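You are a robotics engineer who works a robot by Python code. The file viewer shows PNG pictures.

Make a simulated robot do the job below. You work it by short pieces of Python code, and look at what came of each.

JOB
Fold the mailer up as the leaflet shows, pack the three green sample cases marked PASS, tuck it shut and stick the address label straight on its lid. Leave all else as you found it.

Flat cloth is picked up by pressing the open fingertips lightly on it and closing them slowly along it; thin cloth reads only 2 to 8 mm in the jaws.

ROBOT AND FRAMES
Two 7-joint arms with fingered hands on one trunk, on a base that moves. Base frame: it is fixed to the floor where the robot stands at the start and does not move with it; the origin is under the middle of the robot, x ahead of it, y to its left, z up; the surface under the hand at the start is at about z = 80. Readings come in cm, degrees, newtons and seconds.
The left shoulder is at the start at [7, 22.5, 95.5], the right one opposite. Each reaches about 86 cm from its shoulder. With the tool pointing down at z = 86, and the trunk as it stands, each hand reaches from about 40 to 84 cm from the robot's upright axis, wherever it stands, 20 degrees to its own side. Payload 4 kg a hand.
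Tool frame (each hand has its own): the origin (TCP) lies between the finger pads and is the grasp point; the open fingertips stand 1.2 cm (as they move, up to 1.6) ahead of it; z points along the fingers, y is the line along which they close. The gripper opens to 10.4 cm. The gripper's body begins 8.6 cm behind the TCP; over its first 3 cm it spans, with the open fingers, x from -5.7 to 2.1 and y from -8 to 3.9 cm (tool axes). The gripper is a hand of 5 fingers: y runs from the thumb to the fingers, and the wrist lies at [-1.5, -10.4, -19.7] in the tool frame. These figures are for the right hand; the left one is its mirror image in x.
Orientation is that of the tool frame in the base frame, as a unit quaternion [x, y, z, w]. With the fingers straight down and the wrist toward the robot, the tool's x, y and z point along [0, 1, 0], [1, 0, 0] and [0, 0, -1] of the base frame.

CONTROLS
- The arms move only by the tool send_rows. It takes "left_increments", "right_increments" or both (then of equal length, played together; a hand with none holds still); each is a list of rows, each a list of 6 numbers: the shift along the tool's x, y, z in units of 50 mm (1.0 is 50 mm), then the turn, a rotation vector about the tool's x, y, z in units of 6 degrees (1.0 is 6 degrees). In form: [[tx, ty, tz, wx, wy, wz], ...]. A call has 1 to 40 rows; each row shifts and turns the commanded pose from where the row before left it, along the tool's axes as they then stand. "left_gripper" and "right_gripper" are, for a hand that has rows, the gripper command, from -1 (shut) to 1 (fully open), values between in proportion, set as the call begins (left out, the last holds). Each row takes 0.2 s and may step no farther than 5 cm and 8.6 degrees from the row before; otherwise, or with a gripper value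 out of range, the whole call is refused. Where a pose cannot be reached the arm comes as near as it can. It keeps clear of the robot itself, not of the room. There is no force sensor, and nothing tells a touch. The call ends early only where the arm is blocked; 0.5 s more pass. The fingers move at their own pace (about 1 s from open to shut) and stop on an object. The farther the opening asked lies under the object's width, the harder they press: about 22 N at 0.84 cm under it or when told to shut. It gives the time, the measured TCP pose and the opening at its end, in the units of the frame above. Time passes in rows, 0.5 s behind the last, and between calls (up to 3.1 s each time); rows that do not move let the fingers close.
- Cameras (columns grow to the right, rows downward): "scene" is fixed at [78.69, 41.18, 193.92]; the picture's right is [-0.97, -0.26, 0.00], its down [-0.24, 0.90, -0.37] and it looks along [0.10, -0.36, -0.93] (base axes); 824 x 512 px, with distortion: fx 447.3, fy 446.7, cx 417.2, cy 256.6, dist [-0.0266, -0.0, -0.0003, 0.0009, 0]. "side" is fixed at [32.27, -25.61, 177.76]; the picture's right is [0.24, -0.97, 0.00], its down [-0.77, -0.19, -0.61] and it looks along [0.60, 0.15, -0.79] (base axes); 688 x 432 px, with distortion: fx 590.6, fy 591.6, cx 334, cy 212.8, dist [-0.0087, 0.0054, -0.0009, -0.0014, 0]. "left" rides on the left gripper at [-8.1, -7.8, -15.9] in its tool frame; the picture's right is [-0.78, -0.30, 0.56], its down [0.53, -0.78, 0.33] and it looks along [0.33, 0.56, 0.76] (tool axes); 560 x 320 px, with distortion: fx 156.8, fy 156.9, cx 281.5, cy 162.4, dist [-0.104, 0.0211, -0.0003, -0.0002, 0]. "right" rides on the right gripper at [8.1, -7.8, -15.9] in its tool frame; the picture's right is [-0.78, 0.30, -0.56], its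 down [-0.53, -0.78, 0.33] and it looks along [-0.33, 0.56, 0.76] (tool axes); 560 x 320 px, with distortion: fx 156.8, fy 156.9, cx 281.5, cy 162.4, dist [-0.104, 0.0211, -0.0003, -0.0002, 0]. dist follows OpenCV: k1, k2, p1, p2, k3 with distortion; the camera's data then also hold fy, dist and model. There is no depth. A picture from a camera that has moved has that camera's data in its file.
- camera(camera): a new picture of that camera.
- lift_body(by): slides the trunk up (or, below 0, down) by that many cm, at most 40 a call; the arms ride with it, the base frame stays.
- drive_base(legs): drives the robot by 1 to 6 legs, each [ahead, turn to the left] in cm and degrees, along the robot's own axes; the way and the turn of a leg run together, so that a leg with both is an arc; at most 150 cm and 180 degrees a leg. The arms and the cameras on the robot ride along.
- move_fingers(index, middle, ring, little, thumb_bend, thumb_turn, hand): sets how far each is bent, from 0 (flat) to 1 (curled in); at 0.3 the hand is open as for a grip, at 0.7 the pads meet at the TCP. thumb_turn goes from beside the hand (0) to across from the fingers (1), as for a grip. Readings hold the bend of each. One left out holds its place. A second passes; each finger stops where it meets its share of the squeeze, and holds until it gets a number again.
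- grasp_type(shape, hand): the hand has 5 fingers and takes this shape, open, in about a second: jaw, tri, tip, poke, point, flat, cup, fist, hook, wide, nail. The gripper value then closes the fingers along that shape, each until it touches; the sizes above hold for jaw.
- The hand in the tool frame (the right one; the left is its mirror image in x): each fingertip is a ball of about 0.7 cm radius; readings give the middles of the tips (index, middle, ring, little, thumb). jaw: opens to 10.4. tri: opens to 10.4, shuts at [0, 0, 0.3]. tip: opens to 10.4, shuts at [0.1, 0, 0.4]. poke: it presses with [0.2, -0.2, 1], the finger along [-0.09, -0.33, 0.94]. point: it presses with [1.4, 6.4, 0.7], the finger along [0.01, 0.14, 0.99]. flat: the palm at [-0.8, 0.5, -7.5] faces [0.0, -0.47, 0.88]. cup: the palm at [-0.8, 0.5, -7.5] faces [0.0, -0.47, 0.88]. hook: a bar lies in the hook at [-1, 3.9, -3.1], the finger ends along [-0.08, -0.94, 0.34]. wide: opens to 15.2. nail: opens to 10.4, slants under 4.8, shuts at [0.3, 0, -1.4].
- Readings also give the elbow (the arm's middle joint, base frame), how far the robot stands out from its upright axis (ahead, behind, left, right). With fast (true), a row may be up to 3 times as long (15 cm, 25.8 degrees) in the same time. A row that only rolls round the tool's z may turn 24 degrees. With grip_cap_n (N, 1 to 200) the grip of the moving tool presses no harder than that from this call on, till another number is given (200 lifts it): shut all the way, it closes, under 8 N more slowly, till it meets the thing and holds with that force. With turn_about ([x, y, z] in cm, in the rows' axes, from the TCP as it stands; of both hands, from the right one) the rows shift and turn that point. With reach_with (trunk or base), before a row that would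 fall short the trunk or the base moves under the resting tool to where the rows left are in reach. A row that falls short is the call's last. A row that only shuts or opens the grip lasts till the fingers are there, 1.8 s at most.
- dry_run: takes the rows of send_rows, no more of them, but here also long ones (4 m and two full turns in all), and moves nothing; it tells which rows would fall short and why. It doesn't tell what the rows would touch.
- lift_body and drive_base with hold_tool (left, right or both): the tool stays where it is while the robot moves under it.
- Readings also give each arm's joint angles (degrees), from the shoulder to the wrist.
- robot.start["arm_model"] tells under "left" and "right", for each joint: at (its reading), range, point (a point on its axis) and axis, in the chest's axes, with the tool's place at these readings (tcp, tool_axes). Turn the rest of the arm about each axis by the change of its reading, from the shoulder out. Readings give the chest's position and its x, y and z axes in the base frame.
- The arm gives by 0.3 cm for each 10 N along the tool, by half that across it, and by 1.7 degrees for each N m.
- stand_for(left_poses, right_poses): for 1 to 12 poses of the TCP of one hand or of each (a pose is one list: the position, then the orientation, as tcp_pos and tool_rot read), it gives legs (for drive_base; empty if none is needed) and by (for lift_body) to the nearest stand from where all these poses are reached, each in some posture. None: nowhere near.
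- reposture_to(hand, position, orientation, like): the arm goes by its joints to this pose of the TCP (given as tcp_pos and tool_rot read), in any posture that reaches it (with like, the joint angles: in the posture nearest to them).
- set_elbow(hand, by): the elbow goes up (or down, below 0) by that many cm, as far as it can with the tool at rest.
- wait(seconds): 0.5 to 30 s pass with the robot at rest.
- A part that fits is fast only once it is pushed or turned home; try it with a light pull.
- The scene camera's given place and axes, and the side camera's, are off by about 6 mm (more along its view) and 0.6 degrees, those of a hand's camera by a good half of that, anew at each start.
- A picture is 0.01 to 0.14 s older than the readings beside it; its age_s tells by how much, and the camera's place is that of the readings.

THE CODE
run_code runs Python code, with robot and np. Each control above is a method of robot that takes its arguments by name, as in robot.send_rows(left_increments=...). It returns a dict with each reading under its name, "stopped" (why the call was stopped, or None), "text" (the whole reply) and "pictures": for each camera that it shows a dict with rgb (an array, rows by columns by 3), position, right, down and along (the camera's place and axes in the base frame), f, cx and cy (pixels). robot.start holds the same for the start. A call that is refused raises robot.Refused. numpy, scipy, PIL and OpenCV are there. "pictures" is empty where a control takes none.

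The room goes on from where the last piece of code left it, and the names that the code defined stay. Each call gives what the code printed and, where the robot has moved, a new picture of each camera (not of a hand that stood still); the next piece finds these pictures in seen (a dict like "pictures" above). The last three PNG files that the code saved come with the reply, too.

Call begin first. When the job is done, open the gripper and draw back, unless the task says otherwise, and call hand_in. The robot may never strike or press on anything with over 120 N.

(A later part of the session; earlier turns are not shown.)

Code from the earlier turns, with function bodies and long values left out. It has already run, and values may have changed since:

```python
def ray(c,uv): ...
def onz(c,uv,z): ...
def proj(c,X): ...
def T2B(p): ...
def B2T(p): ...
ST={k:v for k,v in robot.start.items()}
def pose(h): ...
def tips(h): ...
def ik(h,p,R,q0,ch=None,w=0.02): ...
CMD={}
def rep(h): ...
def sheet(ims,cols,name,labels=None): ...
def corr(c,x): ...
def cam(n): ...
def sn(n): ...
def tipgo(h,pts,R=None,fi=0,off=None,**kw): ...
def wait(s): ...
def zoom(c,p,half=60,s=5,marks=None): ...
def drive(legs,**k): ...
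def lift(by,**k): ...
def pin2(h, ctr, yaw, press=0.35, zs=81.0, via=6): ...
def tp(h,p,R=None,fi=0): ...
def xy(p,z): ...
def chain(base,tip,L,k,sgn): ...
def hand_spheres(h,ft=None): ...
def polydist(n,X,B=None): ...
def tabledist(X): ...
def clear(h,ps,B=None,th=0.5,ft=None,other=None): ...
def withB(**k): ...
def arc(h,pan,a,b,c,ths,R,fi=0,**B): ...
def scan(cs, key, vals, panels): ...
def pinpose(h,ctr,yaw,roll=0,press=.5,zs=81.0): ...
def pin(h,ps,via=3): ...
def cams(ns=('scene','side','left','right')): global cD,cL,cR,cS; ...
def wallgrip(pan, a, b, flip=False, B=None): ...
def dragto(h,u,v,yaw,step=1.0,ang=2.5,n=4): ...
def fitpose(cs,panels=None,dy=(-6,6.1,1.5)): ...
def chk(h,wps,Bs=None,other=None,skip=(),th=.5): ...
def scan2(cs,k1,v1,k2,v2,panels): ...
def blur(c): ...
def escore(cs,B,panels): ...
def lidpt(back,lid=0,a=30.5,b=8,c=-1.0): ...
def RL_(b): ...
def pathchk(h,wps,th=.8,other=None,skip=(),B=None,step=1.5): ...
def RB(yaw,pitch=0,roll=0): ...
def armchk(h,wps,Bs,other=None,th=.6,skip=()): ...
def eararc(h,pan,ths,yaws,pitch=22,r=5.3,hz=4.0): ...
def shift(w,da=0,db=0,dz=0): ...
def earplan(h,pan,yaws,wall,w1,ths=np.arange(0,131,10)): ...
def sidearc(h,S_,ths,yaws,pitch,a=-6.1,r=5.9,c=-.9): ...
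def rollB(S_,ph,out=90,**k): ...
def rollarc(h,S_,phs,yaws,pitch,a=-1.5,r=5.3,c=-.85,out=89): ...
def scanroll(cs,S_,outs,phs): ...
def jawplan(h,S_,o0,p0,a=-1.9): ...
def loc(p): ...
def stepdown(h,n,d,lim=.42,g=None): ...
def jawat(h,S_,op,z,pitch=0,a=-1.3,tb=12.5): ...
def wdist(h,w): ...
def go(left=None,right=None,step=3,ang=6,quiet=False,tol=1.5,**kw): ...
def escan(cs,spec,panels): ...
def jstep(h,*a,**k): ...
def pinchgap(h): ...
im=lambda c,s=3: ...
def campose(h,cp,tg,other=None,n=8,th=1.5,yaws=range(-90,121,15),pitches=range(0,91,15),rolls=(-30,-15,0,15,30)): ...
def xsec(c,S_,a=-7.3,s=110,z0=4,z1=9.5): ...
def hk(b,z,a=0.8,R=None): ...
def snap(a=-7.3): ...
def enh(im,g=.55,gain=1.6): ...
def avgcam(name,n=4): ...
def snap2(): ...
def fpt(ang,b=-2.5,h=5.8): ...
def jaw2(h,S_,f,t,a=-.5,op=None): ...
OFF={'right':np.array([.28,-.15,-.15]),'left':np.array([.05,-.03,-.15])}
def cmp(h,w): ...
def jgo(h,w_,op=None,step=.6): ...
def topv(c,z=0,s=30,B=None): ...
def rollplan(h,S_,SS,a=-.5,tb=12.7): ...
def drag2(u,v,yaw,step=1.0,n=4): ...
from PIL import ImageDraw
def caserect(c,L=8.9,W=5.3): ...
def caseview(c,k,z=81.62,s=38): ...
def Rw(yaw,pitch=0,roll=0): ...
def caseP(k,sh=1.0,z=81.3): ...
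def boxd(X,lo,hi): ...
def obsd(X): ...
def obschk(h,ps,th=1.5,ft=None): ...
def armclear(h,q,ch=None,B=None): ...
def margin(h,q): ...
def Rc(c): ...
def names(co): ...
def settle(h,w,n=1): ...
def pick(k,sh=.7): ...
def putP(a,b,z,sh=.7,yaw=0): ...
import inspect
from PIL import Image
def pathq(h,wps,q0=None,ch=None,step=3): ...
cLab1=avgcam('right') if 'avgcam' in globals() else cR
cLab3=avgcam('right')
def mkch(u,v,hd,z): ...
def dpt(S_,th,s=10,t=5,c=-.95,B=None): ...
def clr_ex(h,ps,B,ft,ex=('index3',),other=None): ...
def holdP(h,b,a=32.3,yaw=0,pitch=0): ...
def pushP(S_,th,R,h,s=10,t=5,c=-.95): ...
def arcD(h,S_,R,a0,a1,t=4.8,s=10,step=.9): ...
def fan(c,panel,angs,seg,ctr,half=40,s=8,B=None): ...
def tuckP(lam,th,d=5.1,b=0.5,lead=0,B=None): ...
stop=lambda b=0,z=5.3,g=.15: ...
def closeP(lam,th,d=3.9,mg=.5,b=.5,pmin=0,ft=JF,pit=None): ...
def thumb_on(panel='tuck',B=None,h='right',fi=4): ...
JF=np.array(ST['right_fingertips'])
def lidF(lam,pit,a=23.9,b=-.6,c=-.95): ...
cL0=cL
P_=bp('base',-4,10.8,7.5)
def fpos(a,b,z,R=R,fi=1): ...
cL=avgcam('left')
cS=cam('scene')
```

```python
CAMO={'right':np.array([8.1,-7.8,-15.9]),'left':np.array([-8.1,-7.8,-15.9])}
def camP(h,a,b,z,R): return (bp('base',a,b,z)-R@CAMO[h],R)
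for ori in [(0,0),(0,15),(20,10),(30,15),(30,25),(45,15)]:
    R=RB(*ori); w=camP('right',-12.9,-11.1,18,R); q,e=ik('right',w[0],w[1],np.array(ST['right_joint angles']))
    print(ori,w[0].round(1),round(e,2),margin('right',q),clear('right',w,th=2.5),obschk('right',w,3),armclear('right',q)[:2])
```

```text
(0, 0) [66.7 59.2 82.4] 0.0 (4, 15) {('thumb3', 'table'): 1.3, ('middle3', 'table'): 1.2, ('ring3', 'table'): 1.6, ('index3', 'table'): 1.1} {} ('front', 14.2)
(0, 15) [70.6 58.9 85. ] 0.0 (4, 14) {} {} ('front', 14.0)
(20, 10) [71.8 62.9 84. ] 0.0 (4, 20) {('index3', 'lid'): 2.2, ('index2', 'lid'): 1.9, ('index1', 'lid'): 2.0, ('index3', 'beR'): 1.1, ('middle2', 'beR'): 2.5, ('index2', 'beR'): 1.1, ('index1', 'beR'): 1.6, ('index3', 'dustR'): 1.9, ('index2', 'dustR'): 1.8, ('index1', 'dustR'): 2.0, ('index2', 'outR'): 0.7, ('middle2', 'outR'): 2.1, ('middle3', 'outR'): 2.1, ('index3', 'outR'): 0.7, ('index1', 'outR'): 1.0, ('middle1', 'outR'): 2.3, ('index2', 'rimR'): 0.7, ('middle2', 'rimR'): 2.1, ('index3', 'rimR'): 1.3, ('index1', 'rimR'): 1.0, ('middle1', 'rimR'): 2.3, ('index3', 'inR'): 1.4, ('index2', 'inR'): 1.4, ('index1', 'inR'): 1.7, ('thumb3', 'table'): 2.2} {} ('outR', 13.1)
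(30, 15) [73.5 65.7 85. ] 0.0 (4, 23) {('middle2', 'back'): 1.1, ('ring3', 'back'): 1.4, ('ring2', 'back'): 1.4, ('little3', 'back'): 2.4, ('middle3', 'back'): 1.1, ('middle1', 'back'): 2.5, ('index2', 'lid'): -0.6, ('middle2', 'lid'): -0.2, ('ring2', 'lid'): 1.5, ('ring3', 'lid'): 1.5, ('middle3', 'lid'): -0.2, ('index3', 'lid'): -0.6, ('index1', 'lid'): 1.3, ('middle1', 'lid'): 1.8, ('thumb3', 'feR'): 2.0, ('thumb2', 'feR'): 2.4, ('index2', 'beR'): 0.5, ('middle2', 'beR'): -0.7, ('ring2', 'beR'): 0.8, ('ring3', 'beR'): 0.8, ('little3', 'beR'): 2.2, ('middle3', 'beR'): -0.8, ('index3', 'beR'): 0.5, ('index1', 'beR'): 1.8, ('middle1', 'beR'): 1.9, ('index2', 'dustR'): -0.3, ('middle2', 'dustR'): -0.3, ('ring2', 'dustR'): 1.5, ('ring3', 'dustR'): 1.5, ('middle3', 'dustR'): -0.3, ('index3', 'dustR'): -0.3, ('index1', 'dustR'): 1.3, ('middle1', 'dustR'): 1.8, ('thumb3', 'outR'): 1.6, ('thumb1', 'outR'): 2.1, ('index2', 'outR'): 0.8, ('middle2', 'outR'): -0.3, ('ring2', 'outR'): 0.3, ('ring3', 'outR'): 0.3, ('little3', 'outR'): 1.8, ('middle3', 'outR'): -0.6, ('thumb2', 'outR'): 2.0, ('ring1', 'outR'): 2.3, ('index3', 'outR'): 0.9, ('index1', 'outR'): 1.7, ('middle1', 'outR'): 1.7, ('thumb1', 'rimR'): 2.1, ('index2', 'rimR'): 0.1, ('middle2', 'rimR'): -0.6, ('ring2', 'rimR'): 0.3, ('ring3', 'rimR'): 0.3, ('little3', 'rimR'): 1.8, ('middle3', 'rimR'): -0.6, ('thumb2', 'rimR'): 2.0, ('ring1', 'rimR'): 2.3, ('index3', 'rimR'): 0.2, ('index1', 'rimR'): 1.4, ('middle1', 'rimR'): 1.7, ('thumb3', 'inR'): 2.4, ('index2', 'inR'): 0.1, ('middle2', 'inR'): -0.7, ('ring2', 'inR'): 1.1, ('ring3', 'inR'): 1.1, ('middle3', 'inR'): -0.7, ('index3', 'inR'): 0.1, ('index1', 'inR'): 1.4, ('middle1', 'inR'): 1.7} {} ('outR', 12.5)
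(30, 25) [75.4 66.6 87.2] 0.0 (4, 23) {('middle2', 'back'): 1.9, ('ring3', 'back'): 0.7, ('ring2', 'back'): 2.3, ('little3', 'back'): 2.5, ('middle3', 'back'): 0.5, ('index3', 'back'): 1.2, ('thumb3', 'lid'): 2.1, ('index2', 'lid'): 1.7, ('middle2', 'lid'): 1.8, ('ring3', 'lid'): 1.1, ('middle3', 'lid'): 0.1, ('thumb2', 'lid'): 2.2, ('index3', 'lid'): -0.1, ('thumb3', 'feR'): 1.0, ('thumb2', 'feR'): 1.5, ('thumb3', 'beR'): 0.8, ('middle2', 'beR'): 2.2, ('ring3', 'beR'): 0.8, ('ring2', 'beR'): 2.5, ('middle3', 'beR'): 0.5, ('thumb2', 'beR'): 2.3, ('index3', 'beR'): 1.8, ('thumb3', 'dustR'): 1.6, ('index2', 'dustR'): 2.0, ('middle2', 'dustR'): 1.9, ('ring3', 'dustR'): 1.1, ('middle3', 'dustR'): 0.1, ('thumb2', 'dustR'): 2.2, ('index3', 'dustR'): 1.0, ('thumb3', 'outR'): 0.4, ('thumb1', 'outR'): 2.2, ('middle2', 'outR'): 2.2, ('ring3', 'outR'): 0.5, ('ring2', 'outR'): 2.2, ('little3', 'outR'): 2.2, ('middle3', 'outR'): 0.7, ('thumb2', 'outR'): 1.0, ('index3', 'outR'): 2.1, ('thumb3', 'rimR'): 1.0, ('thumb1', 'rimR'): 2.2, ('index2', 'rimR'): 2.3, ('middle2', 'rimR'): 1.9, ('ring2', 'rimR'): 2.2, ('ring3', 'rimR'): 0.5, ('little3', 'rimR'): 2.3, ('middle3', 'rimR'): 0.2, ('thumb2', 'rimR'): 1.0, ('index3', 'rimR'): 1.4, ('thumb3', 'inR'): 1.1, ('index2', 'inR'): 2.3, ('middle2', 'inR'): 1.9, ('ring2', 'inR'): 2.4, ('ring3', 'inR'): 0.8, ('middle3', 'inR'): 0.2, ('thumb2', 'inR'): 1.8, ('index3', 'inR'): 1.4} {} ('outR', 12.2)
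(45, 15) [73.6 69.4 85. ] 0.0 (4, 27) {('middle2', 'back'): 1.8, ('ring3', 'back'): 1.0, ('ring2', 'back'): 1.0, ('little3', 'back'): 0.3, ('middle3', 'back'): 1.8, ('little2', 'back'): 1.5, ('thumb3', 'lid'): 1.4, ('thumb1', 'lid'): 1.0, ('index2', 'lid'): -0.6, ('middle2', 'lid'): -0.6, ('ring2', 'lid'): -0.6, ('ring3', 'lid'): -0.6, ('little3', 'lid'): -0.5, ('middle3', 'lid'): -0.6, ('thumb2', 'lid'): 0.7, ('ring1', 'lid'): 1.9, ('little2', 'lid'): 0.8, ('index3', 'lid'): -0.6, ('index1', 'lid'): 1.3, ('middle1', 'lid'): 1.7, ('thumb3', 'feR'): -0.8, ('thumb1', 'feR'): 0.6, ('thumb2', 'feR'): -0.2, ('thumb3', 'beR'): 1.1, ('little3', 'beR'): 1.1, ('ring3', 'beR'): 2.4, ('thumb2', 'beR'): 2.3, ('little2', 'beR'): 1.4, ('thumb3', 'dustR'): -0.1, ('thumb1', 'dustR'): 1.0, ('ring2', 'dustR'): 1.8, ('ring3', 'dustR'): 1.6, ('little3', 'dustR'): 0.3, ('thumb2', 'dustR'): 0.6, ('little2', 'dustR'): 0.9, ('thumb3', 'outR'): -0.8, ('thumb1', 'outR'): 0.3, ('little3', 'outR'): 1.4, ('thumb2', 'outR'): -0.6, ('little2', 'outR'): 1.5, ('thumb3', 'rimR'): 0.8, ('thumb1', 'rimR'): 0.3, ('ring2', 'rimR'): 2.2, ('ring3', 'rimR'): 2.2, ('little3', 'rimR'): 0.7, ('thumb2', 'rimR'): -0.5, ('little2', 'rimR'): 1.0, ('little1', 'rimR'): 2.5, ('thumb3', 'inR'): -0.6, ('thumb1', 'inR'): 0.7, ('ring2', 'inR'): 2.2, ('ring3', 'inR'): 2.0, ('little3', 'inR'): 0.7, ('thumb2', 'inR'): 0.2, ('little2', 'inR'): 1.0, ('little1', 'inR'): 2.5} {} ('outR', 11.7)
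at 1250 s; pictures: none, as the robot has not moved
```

```python
R=RB(0,15); w=camP('right',-12.9,-11.1,18,R)
W=[(np.array([69,70,95.]),RB(0,5)),(w[0]+[1,0,8],RB(0,10)),w]
pathchk('right',W,th=2.5,other=pose('left'))
go(right=W,step=2.5); settle('right',w)
cR=avgcam('right',8); cG1=cR
Bq=withB(lid=88.5,tuck=87,front=86)
ctr=bp('base',-5.5,-10.3,4.5)
im=view(cR,ctr,30,size=900,B=Bq,only=['dustR','tuck'])
sheet([enh(zoom(cR,ctr,30,15),.5,2.0),im],2,'c.png'); print(loc(B2T(np.array(cR['position']))))
```

```text
right 21 {}
right at [70.44 58.93 84.98] err [-0.14 -0.01  0.02] rot [0.3  0.48 0.51] open 6.06
[-13.03 -11.28  18.38]
at 1254 s; pictures: scene, right, side, c.png
```

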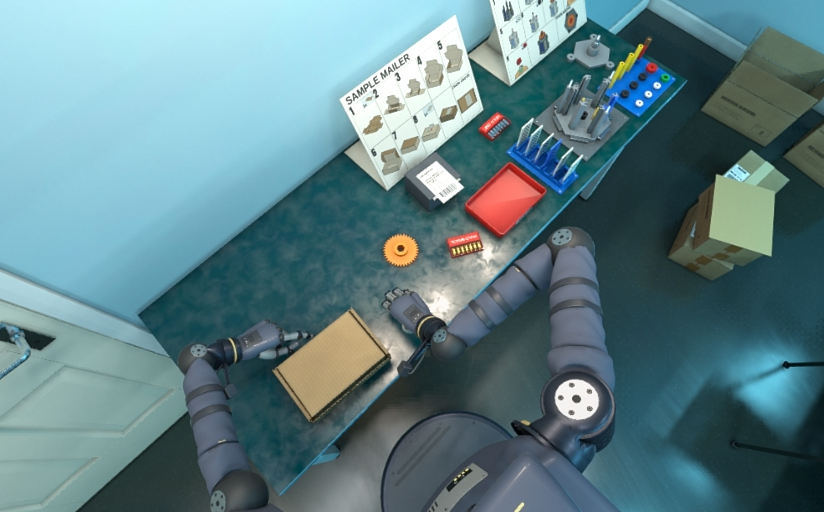

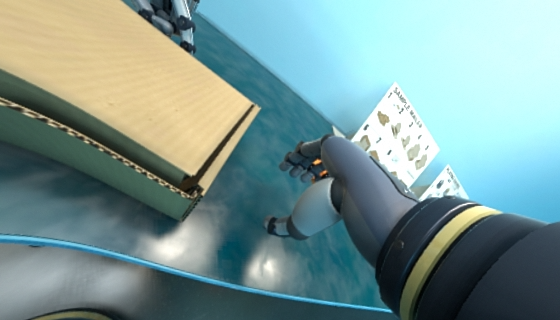

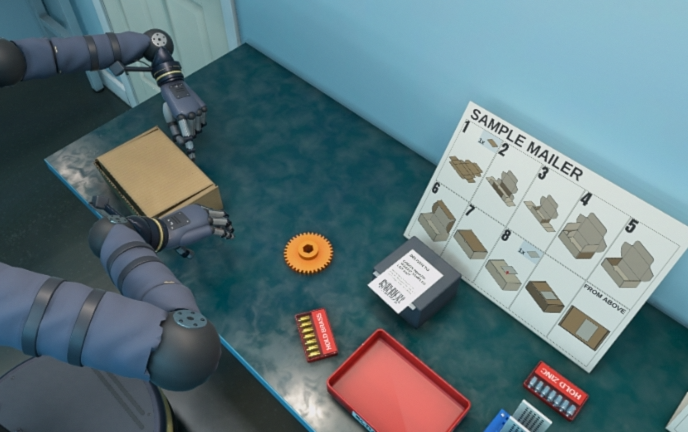

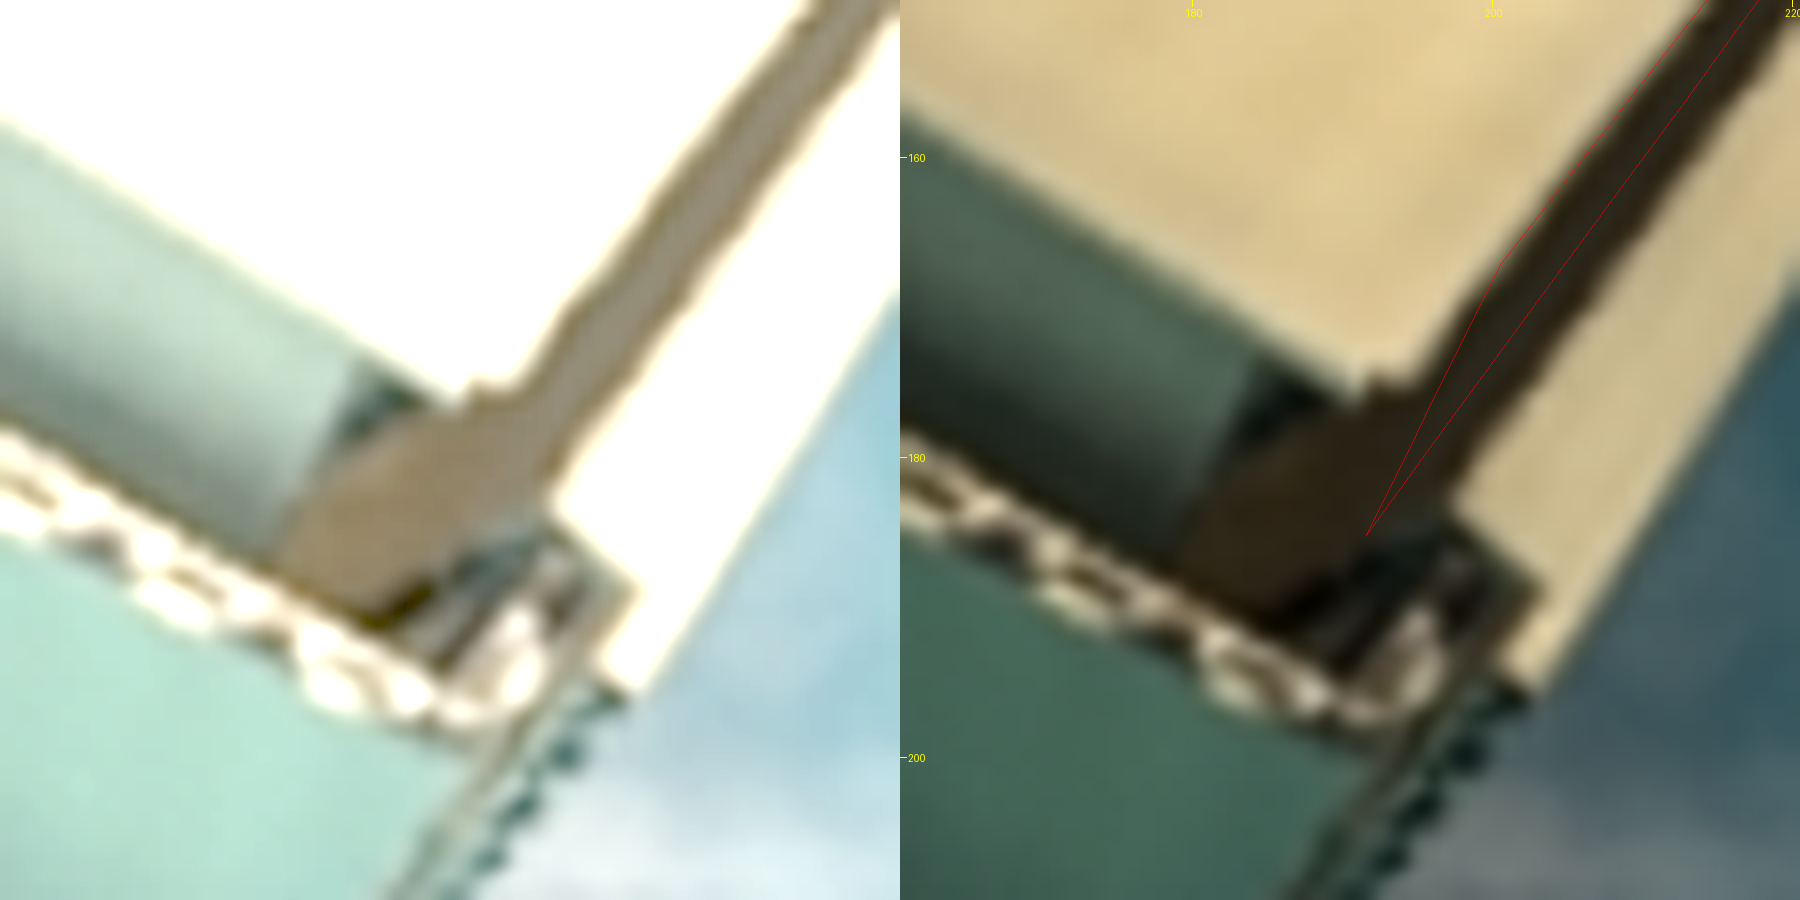

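```python
def ovl(c,ctr,half,s,lines,g=.55,gain=2.6):
    im=zoom(c,ctr,half,s); o=im.info['o']; im=enh(im,g,gain); d=ImageDraw.Draw(im,'RGBA')
    for P_,col,lab in lines:
        P_=np.array(P_); Q=np.vstack([np.linspace(P_[i],P_[i+1],8) for i in range(len(P_)-1)])
        uv=(proj(c,T2B(Q))+.5-o[:2])*s; d.line([tuple(x) for x in uv],fill=col,width=1); d.text(tuple(uv[-1]),lab,fill=col)
    return im
L=[]
for th,col in ((90,(255,0,0,255)),(100,(255,255,0,255)),(110,(0,0,255,255))):
    B_=withB(lid=88.5,dustR=th); L.append(([bp('dustR',28.4,-10.5,-.12,B_),bp('dustR',26.2,-16.9,-.12,B_),bp('dustR',21,-16.9,-.12,B_)],col,str(th)))
for z in (0,1.5): L.append(([bp('base',2.3,-9.45,z),bp('base',-3.1,-9.45,z),bp('base',-3.1,-6,z)],(0,255,0,255),'case%g'%z))
L.append(([bp('base',3,-10.85,0),bp('base',-7,-10.85,0),bp('base',-7,-10.85,7.4)],(255,0,255,255),'wall'))
L.append(([bp('lid',24,-10.6,-.25,withB(lid=88.5)),bp('lid',29.2,-10.6,-.25,withB(lid=88.5)),bp('lid',29.2,-8,-.25,withB(lid=88.5))],(0,255,255,255),'lid'))
sheet([ovl(cR,ctr,22,21,[]),ovl(cR,ctr,22,21,L)],2,'c.png')
```

```text
at 1254 s; pictures: c.png
```

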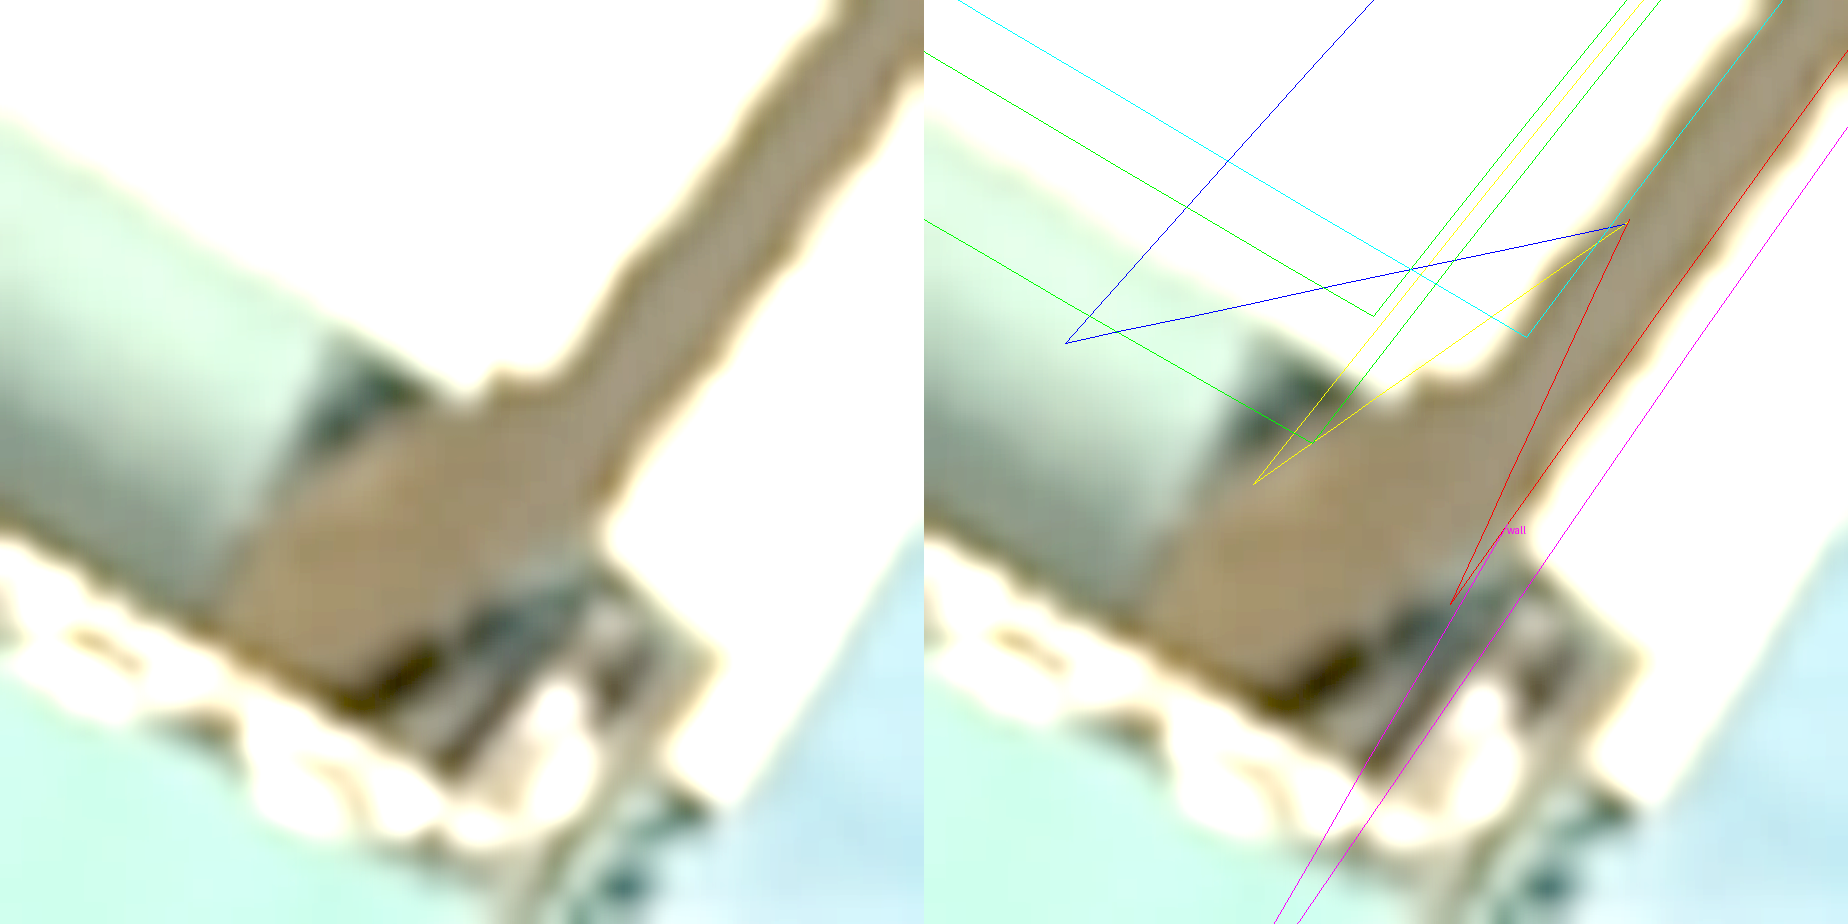

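```python
print(PAN['inR'],PAN['rimR'],PAN['outR'],PAN['feR'])
ims=[]; GV=[cG1]
for (a,b,z) in [(-11.0,-11.1,19.5),(-10.5,-9.9,20)]:
    w=camP('right',a,b,z,RB(0,12)); print(clear('right',w,th=2)); go(right=[w],step=1,quiet=True); c=avgcam('right',8); GV.append(c)
for c in GV:
    L=[]
    for th,col in ((90,(255,0,0,255)),(80,(255,255,0,255)),(70,(0,0,255,255))):
        B_=withB(inR=th); q=np.array(PAN['inR'][2]); y0,y1=q[:,1].max(),q[:,1].min()
        L.append(([bp('inR',-7.1,y0,0,B_),bp('inR',-7.1,y0-6.9,0,B_)],col,str(th)))
    ims.append(ovl(c,bp('base',-7,-10.6,6.5),21,15,L,.5,2.2))
sheet(ims,3,'c.png')
```

```text
('rimR', ((0, -19.6), (-1, 0)), [(-7.2, -19.6), (-6.85, -26.7), (6.85, -26.7), (7.2, -19.6)]) ('outR', ((0, -18.85), (-1, 0)), [(-7.3, -18.85), (-7.3, -19.6), (7.3, -19.6), (7.3, -18.85)]) ('base', ((0, -11.65), (-1, 0)), [(-7.55, -11.65), (-7.55, -18.85), (7.55, -18.85), (7.55, -11.65)]) ('front', ((0, -11.25), (-1, 0)), [(-7.8, -11.25), (-7.8, -18.3), (-13.0, -18.3), (-14.25, -15.9), (-14.65, -11.25)])
{}
{}
at 1256 s; pictures: scene, right, side, c.png
```

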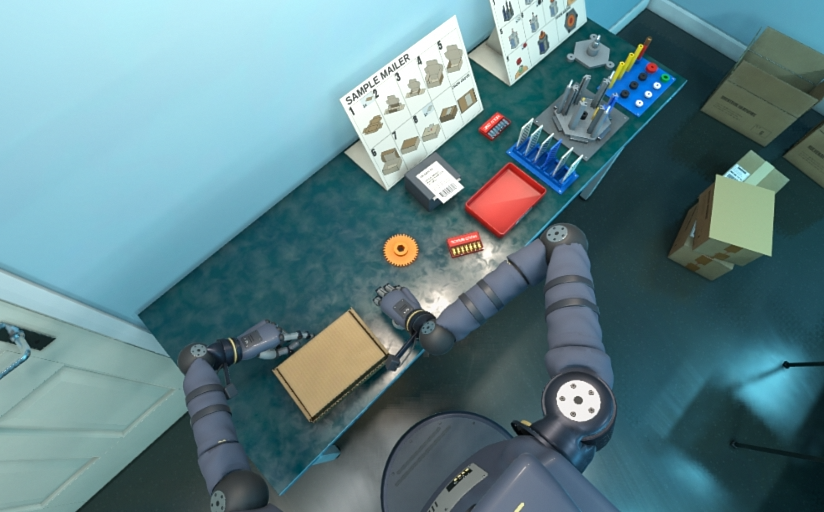

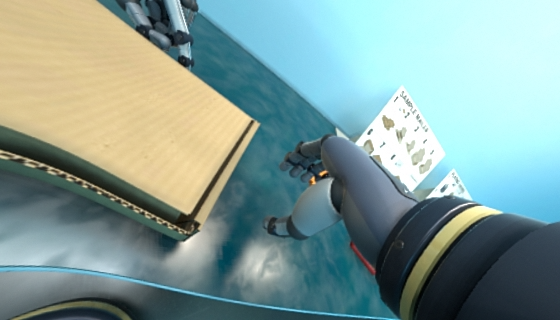

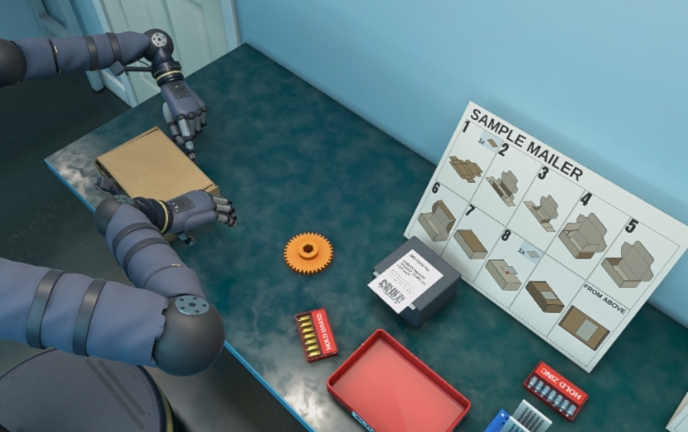

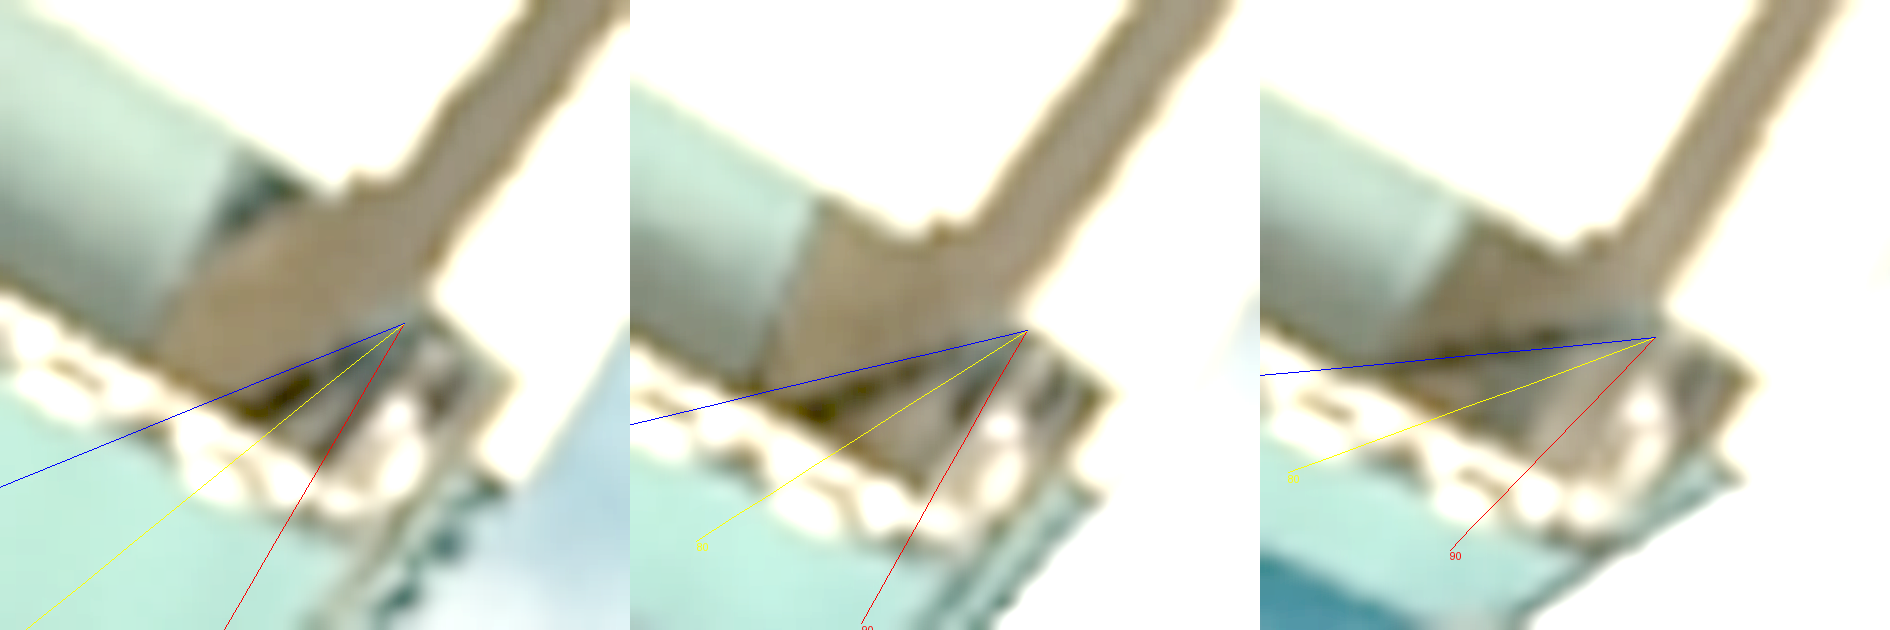

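```python
P0=robot.start['pictures']; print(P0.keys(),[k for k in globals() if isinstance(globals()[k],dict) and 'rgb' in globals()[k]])
im=Image.fromarray(P0['scene']['rgb']); im.crop((150,150,520,480)).resize((1480,1320),Image.LANCZOS).save('a.png')
im=Image.fromarray(P0['side']['rgb']); im.crop((30,30,420,300)).resize((1560,1080),Image.LANCZOS).save('b.png')
Image.fromarray(cLab3['rgb']).resize((1960,1120),Image.LANCZOS).save('c.png')
```

```text
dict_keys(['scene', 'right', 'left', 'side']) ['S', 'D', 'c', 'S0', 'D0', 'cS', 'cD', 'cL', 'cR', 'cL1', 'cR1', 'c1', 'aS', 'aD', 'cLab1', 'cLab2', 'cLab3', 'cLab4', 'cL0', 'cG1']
at 1256 s; pictures: a.png, b.png, c.png
```

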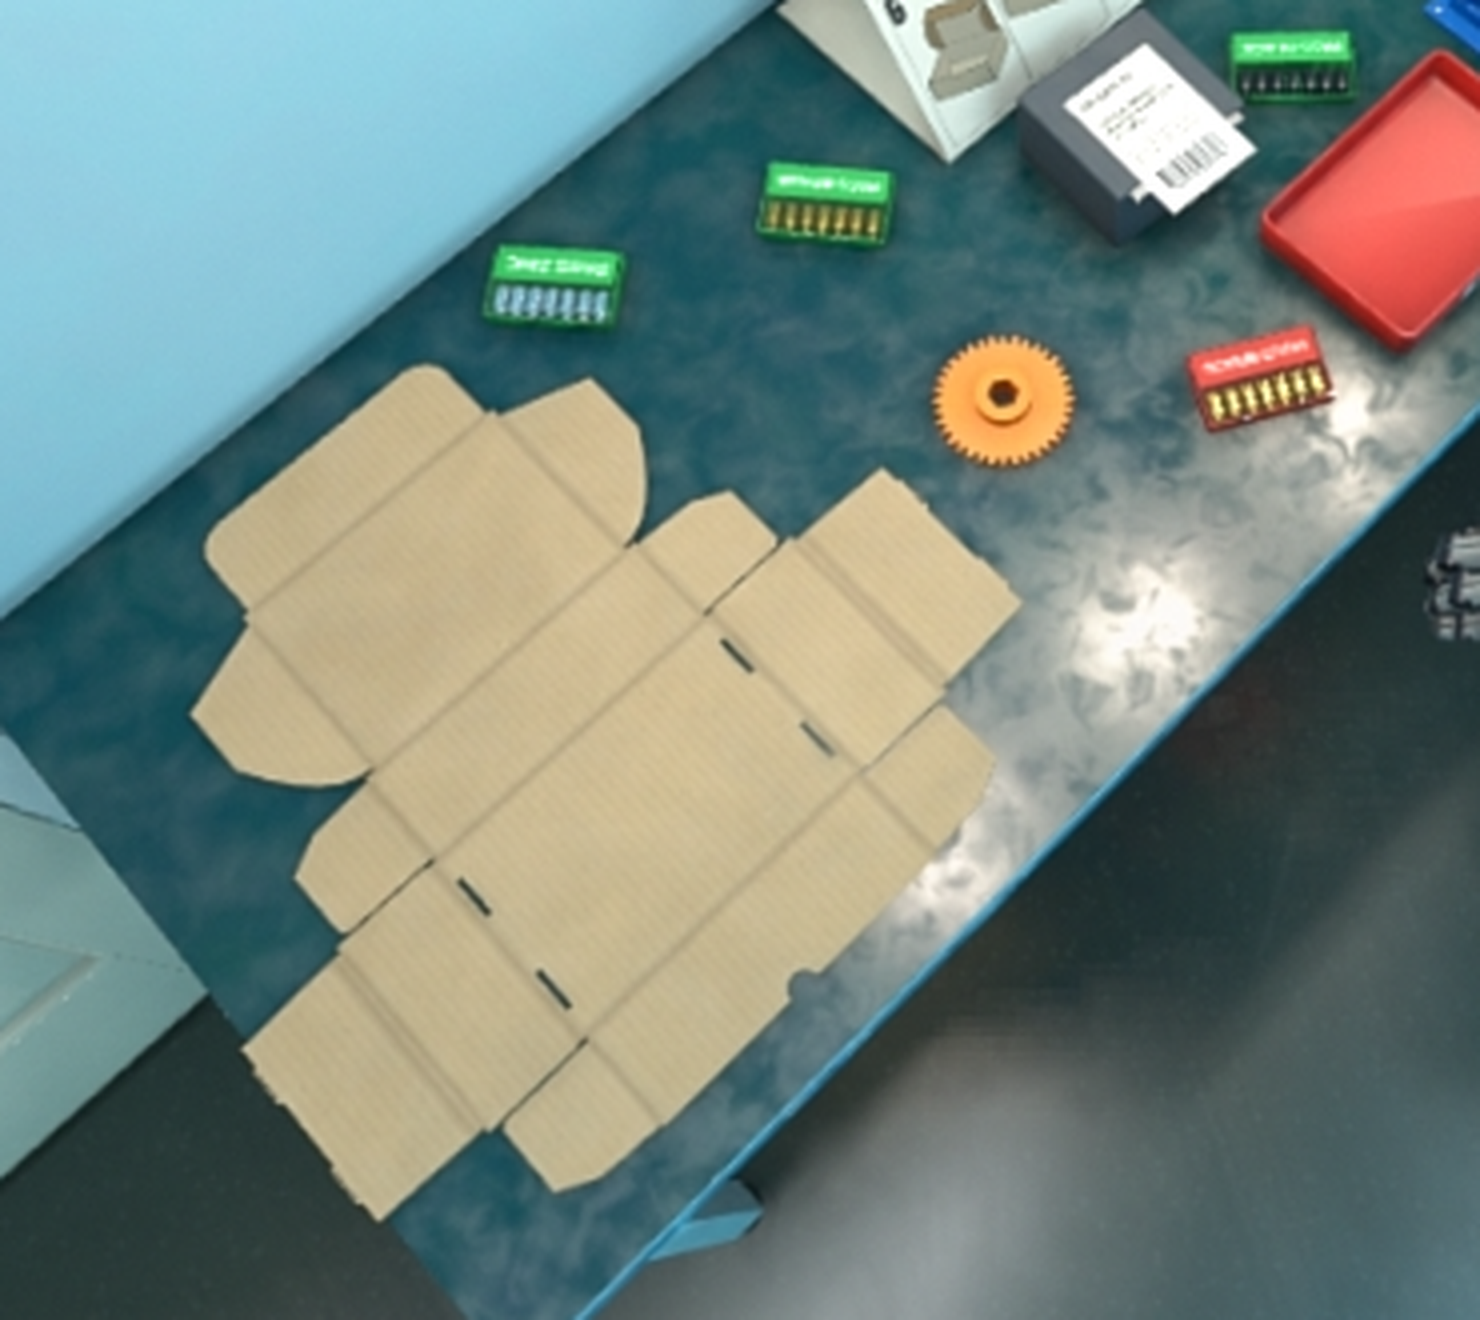

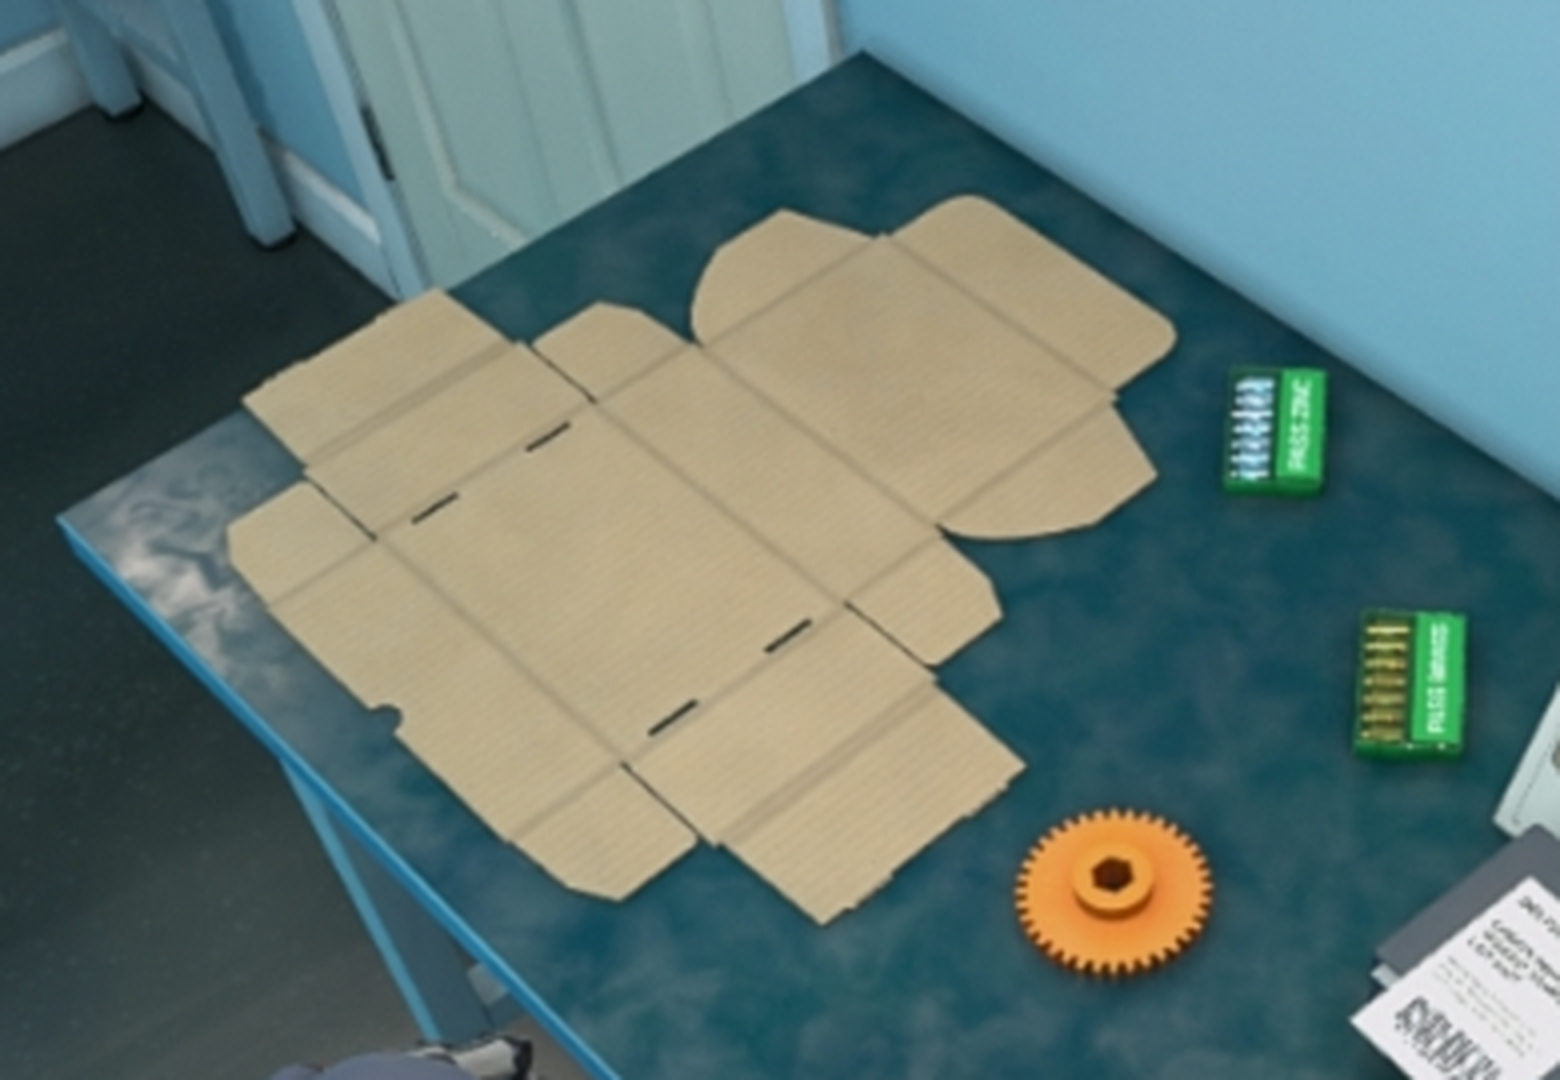

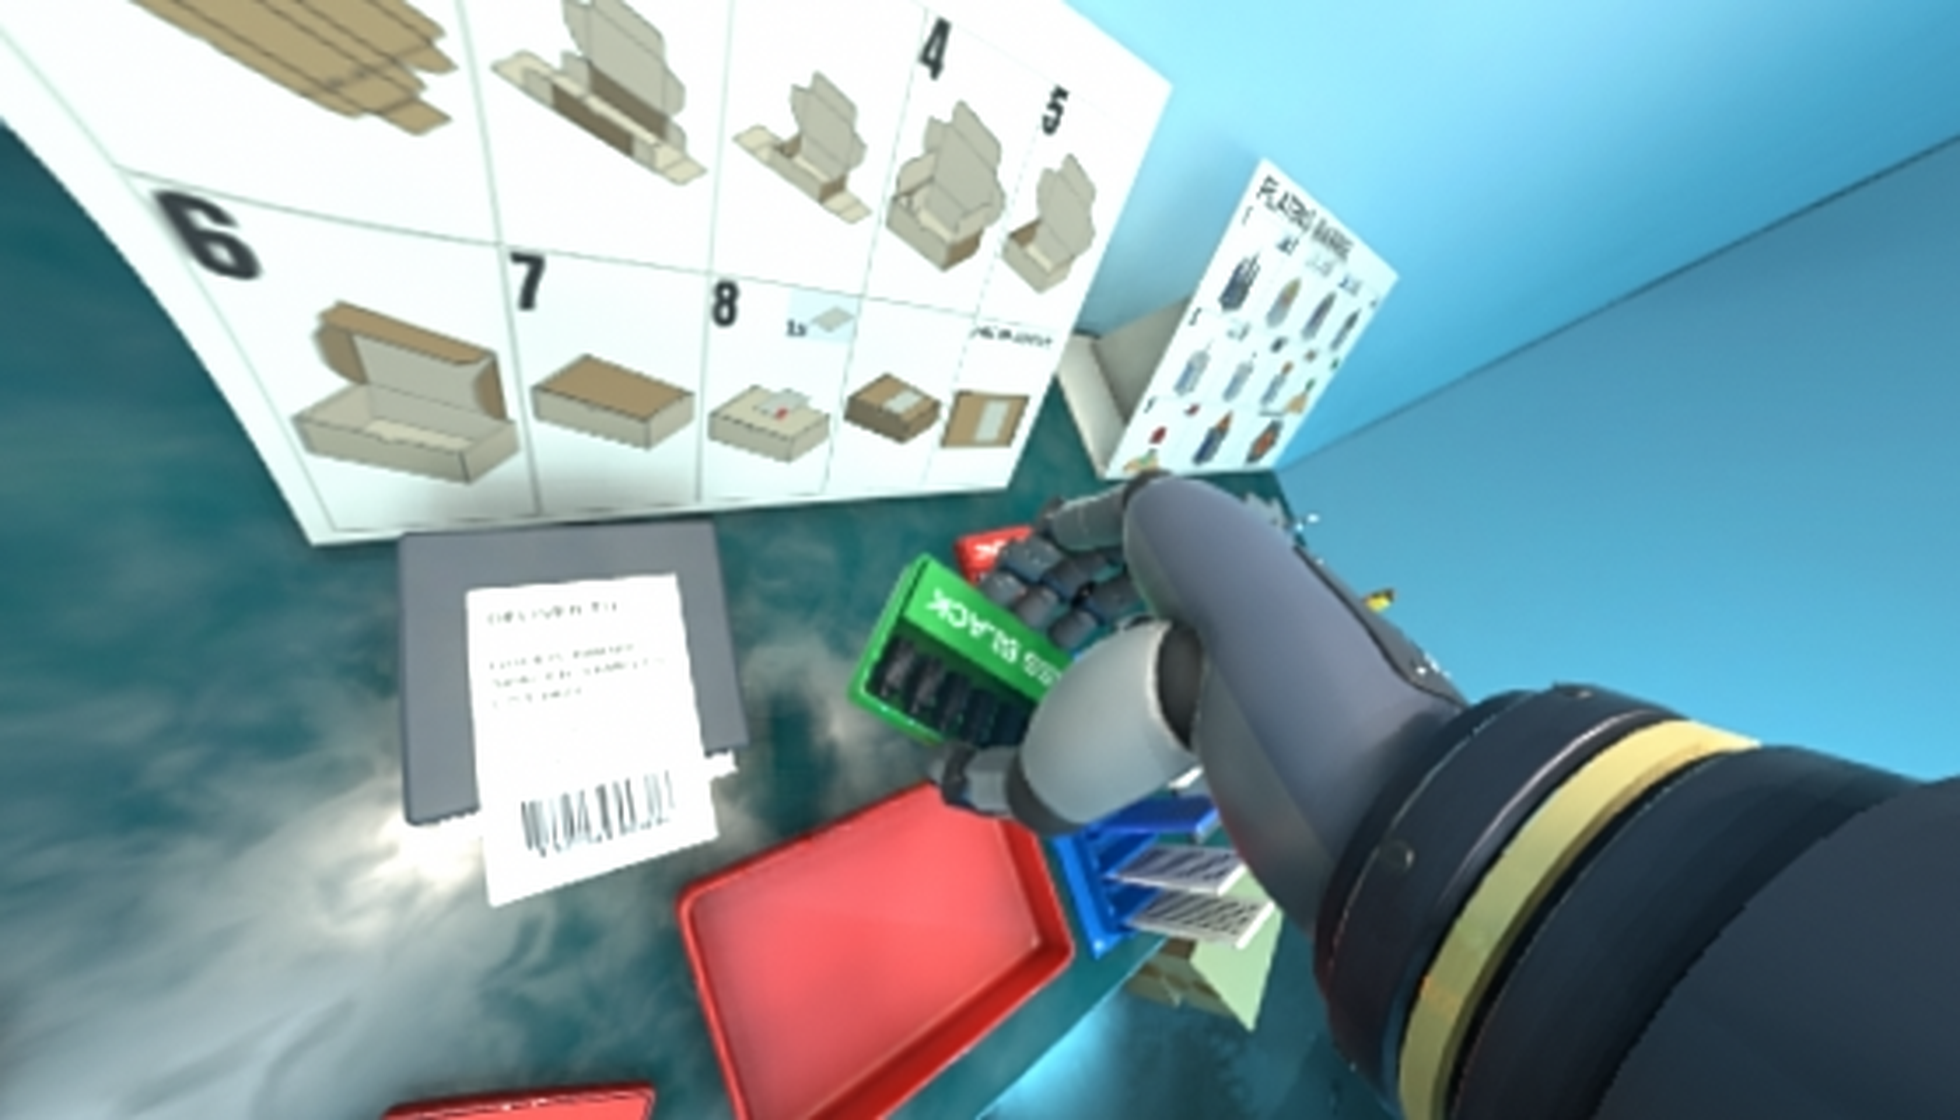

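```python
BX.update(lid=88.5,tuck=87,front=86)
go(left=[(CMD['left'][0]+[0,0,1.1],CMD['left'][1])],step=.5); print(loc(tips('left')[0]))
JF=np.array(ST['right_fingertips']); RO=RB(0,25)
def thP(a,b,z,R=None):
    R=RO if R is None else R; return (bp('base',a,b,z)-R@JF[4],R)
W=[(CMD['right'][0]+[0,0,8],RB(0,10)),(np.array([69,70,95.]),RB(0,8)),thP(-10,0,12,RB(0,20)),thP(-9.3,0,9.2)]
pathchk('right',W,th=1.5,other=pose('left'))
go(right=W,step=2.5); settle('right',W[-1]); OFF['right']=CMD['right'][0]-W[-1][0]
go(right=[cmp('right',thP(-8.9,0,7.9)),cmp('right',thP(-8.3,0,7.55))],step=.4); print(loc(tips('right')[4]),OFF)
CS=cams(); ctr=bp('base',-7.5,0,7.4)
sheet([zoom(cR,ctr,40,11),zoom(cL,ctr,40,11)],2,'c.png')
```

```text
left at [83.56 83.32 84.83] err [ 0.06 -0.22 -0.02] rot [-0.31 -0.11  0.02] open 9.62
[ 8.78 -0.01  6.47]
right 22 {}
right at [67.11 78.4  91.5 ] err [-0.03 -0.02  0.11] rot [0.06 0.18 0.28] open 6.06
right at [67.99 78.22 89.9 ] err [-0.15 -0.13  0.16] rot [0.07 0.2  0.23] open 6.06
[-8.45 -0.15  7.73] {'right': array([0., 0., 0.]), 'left': array([0., 0., 0.])}
at 1262 s; pictures: scene, right, left, side, c.png
```

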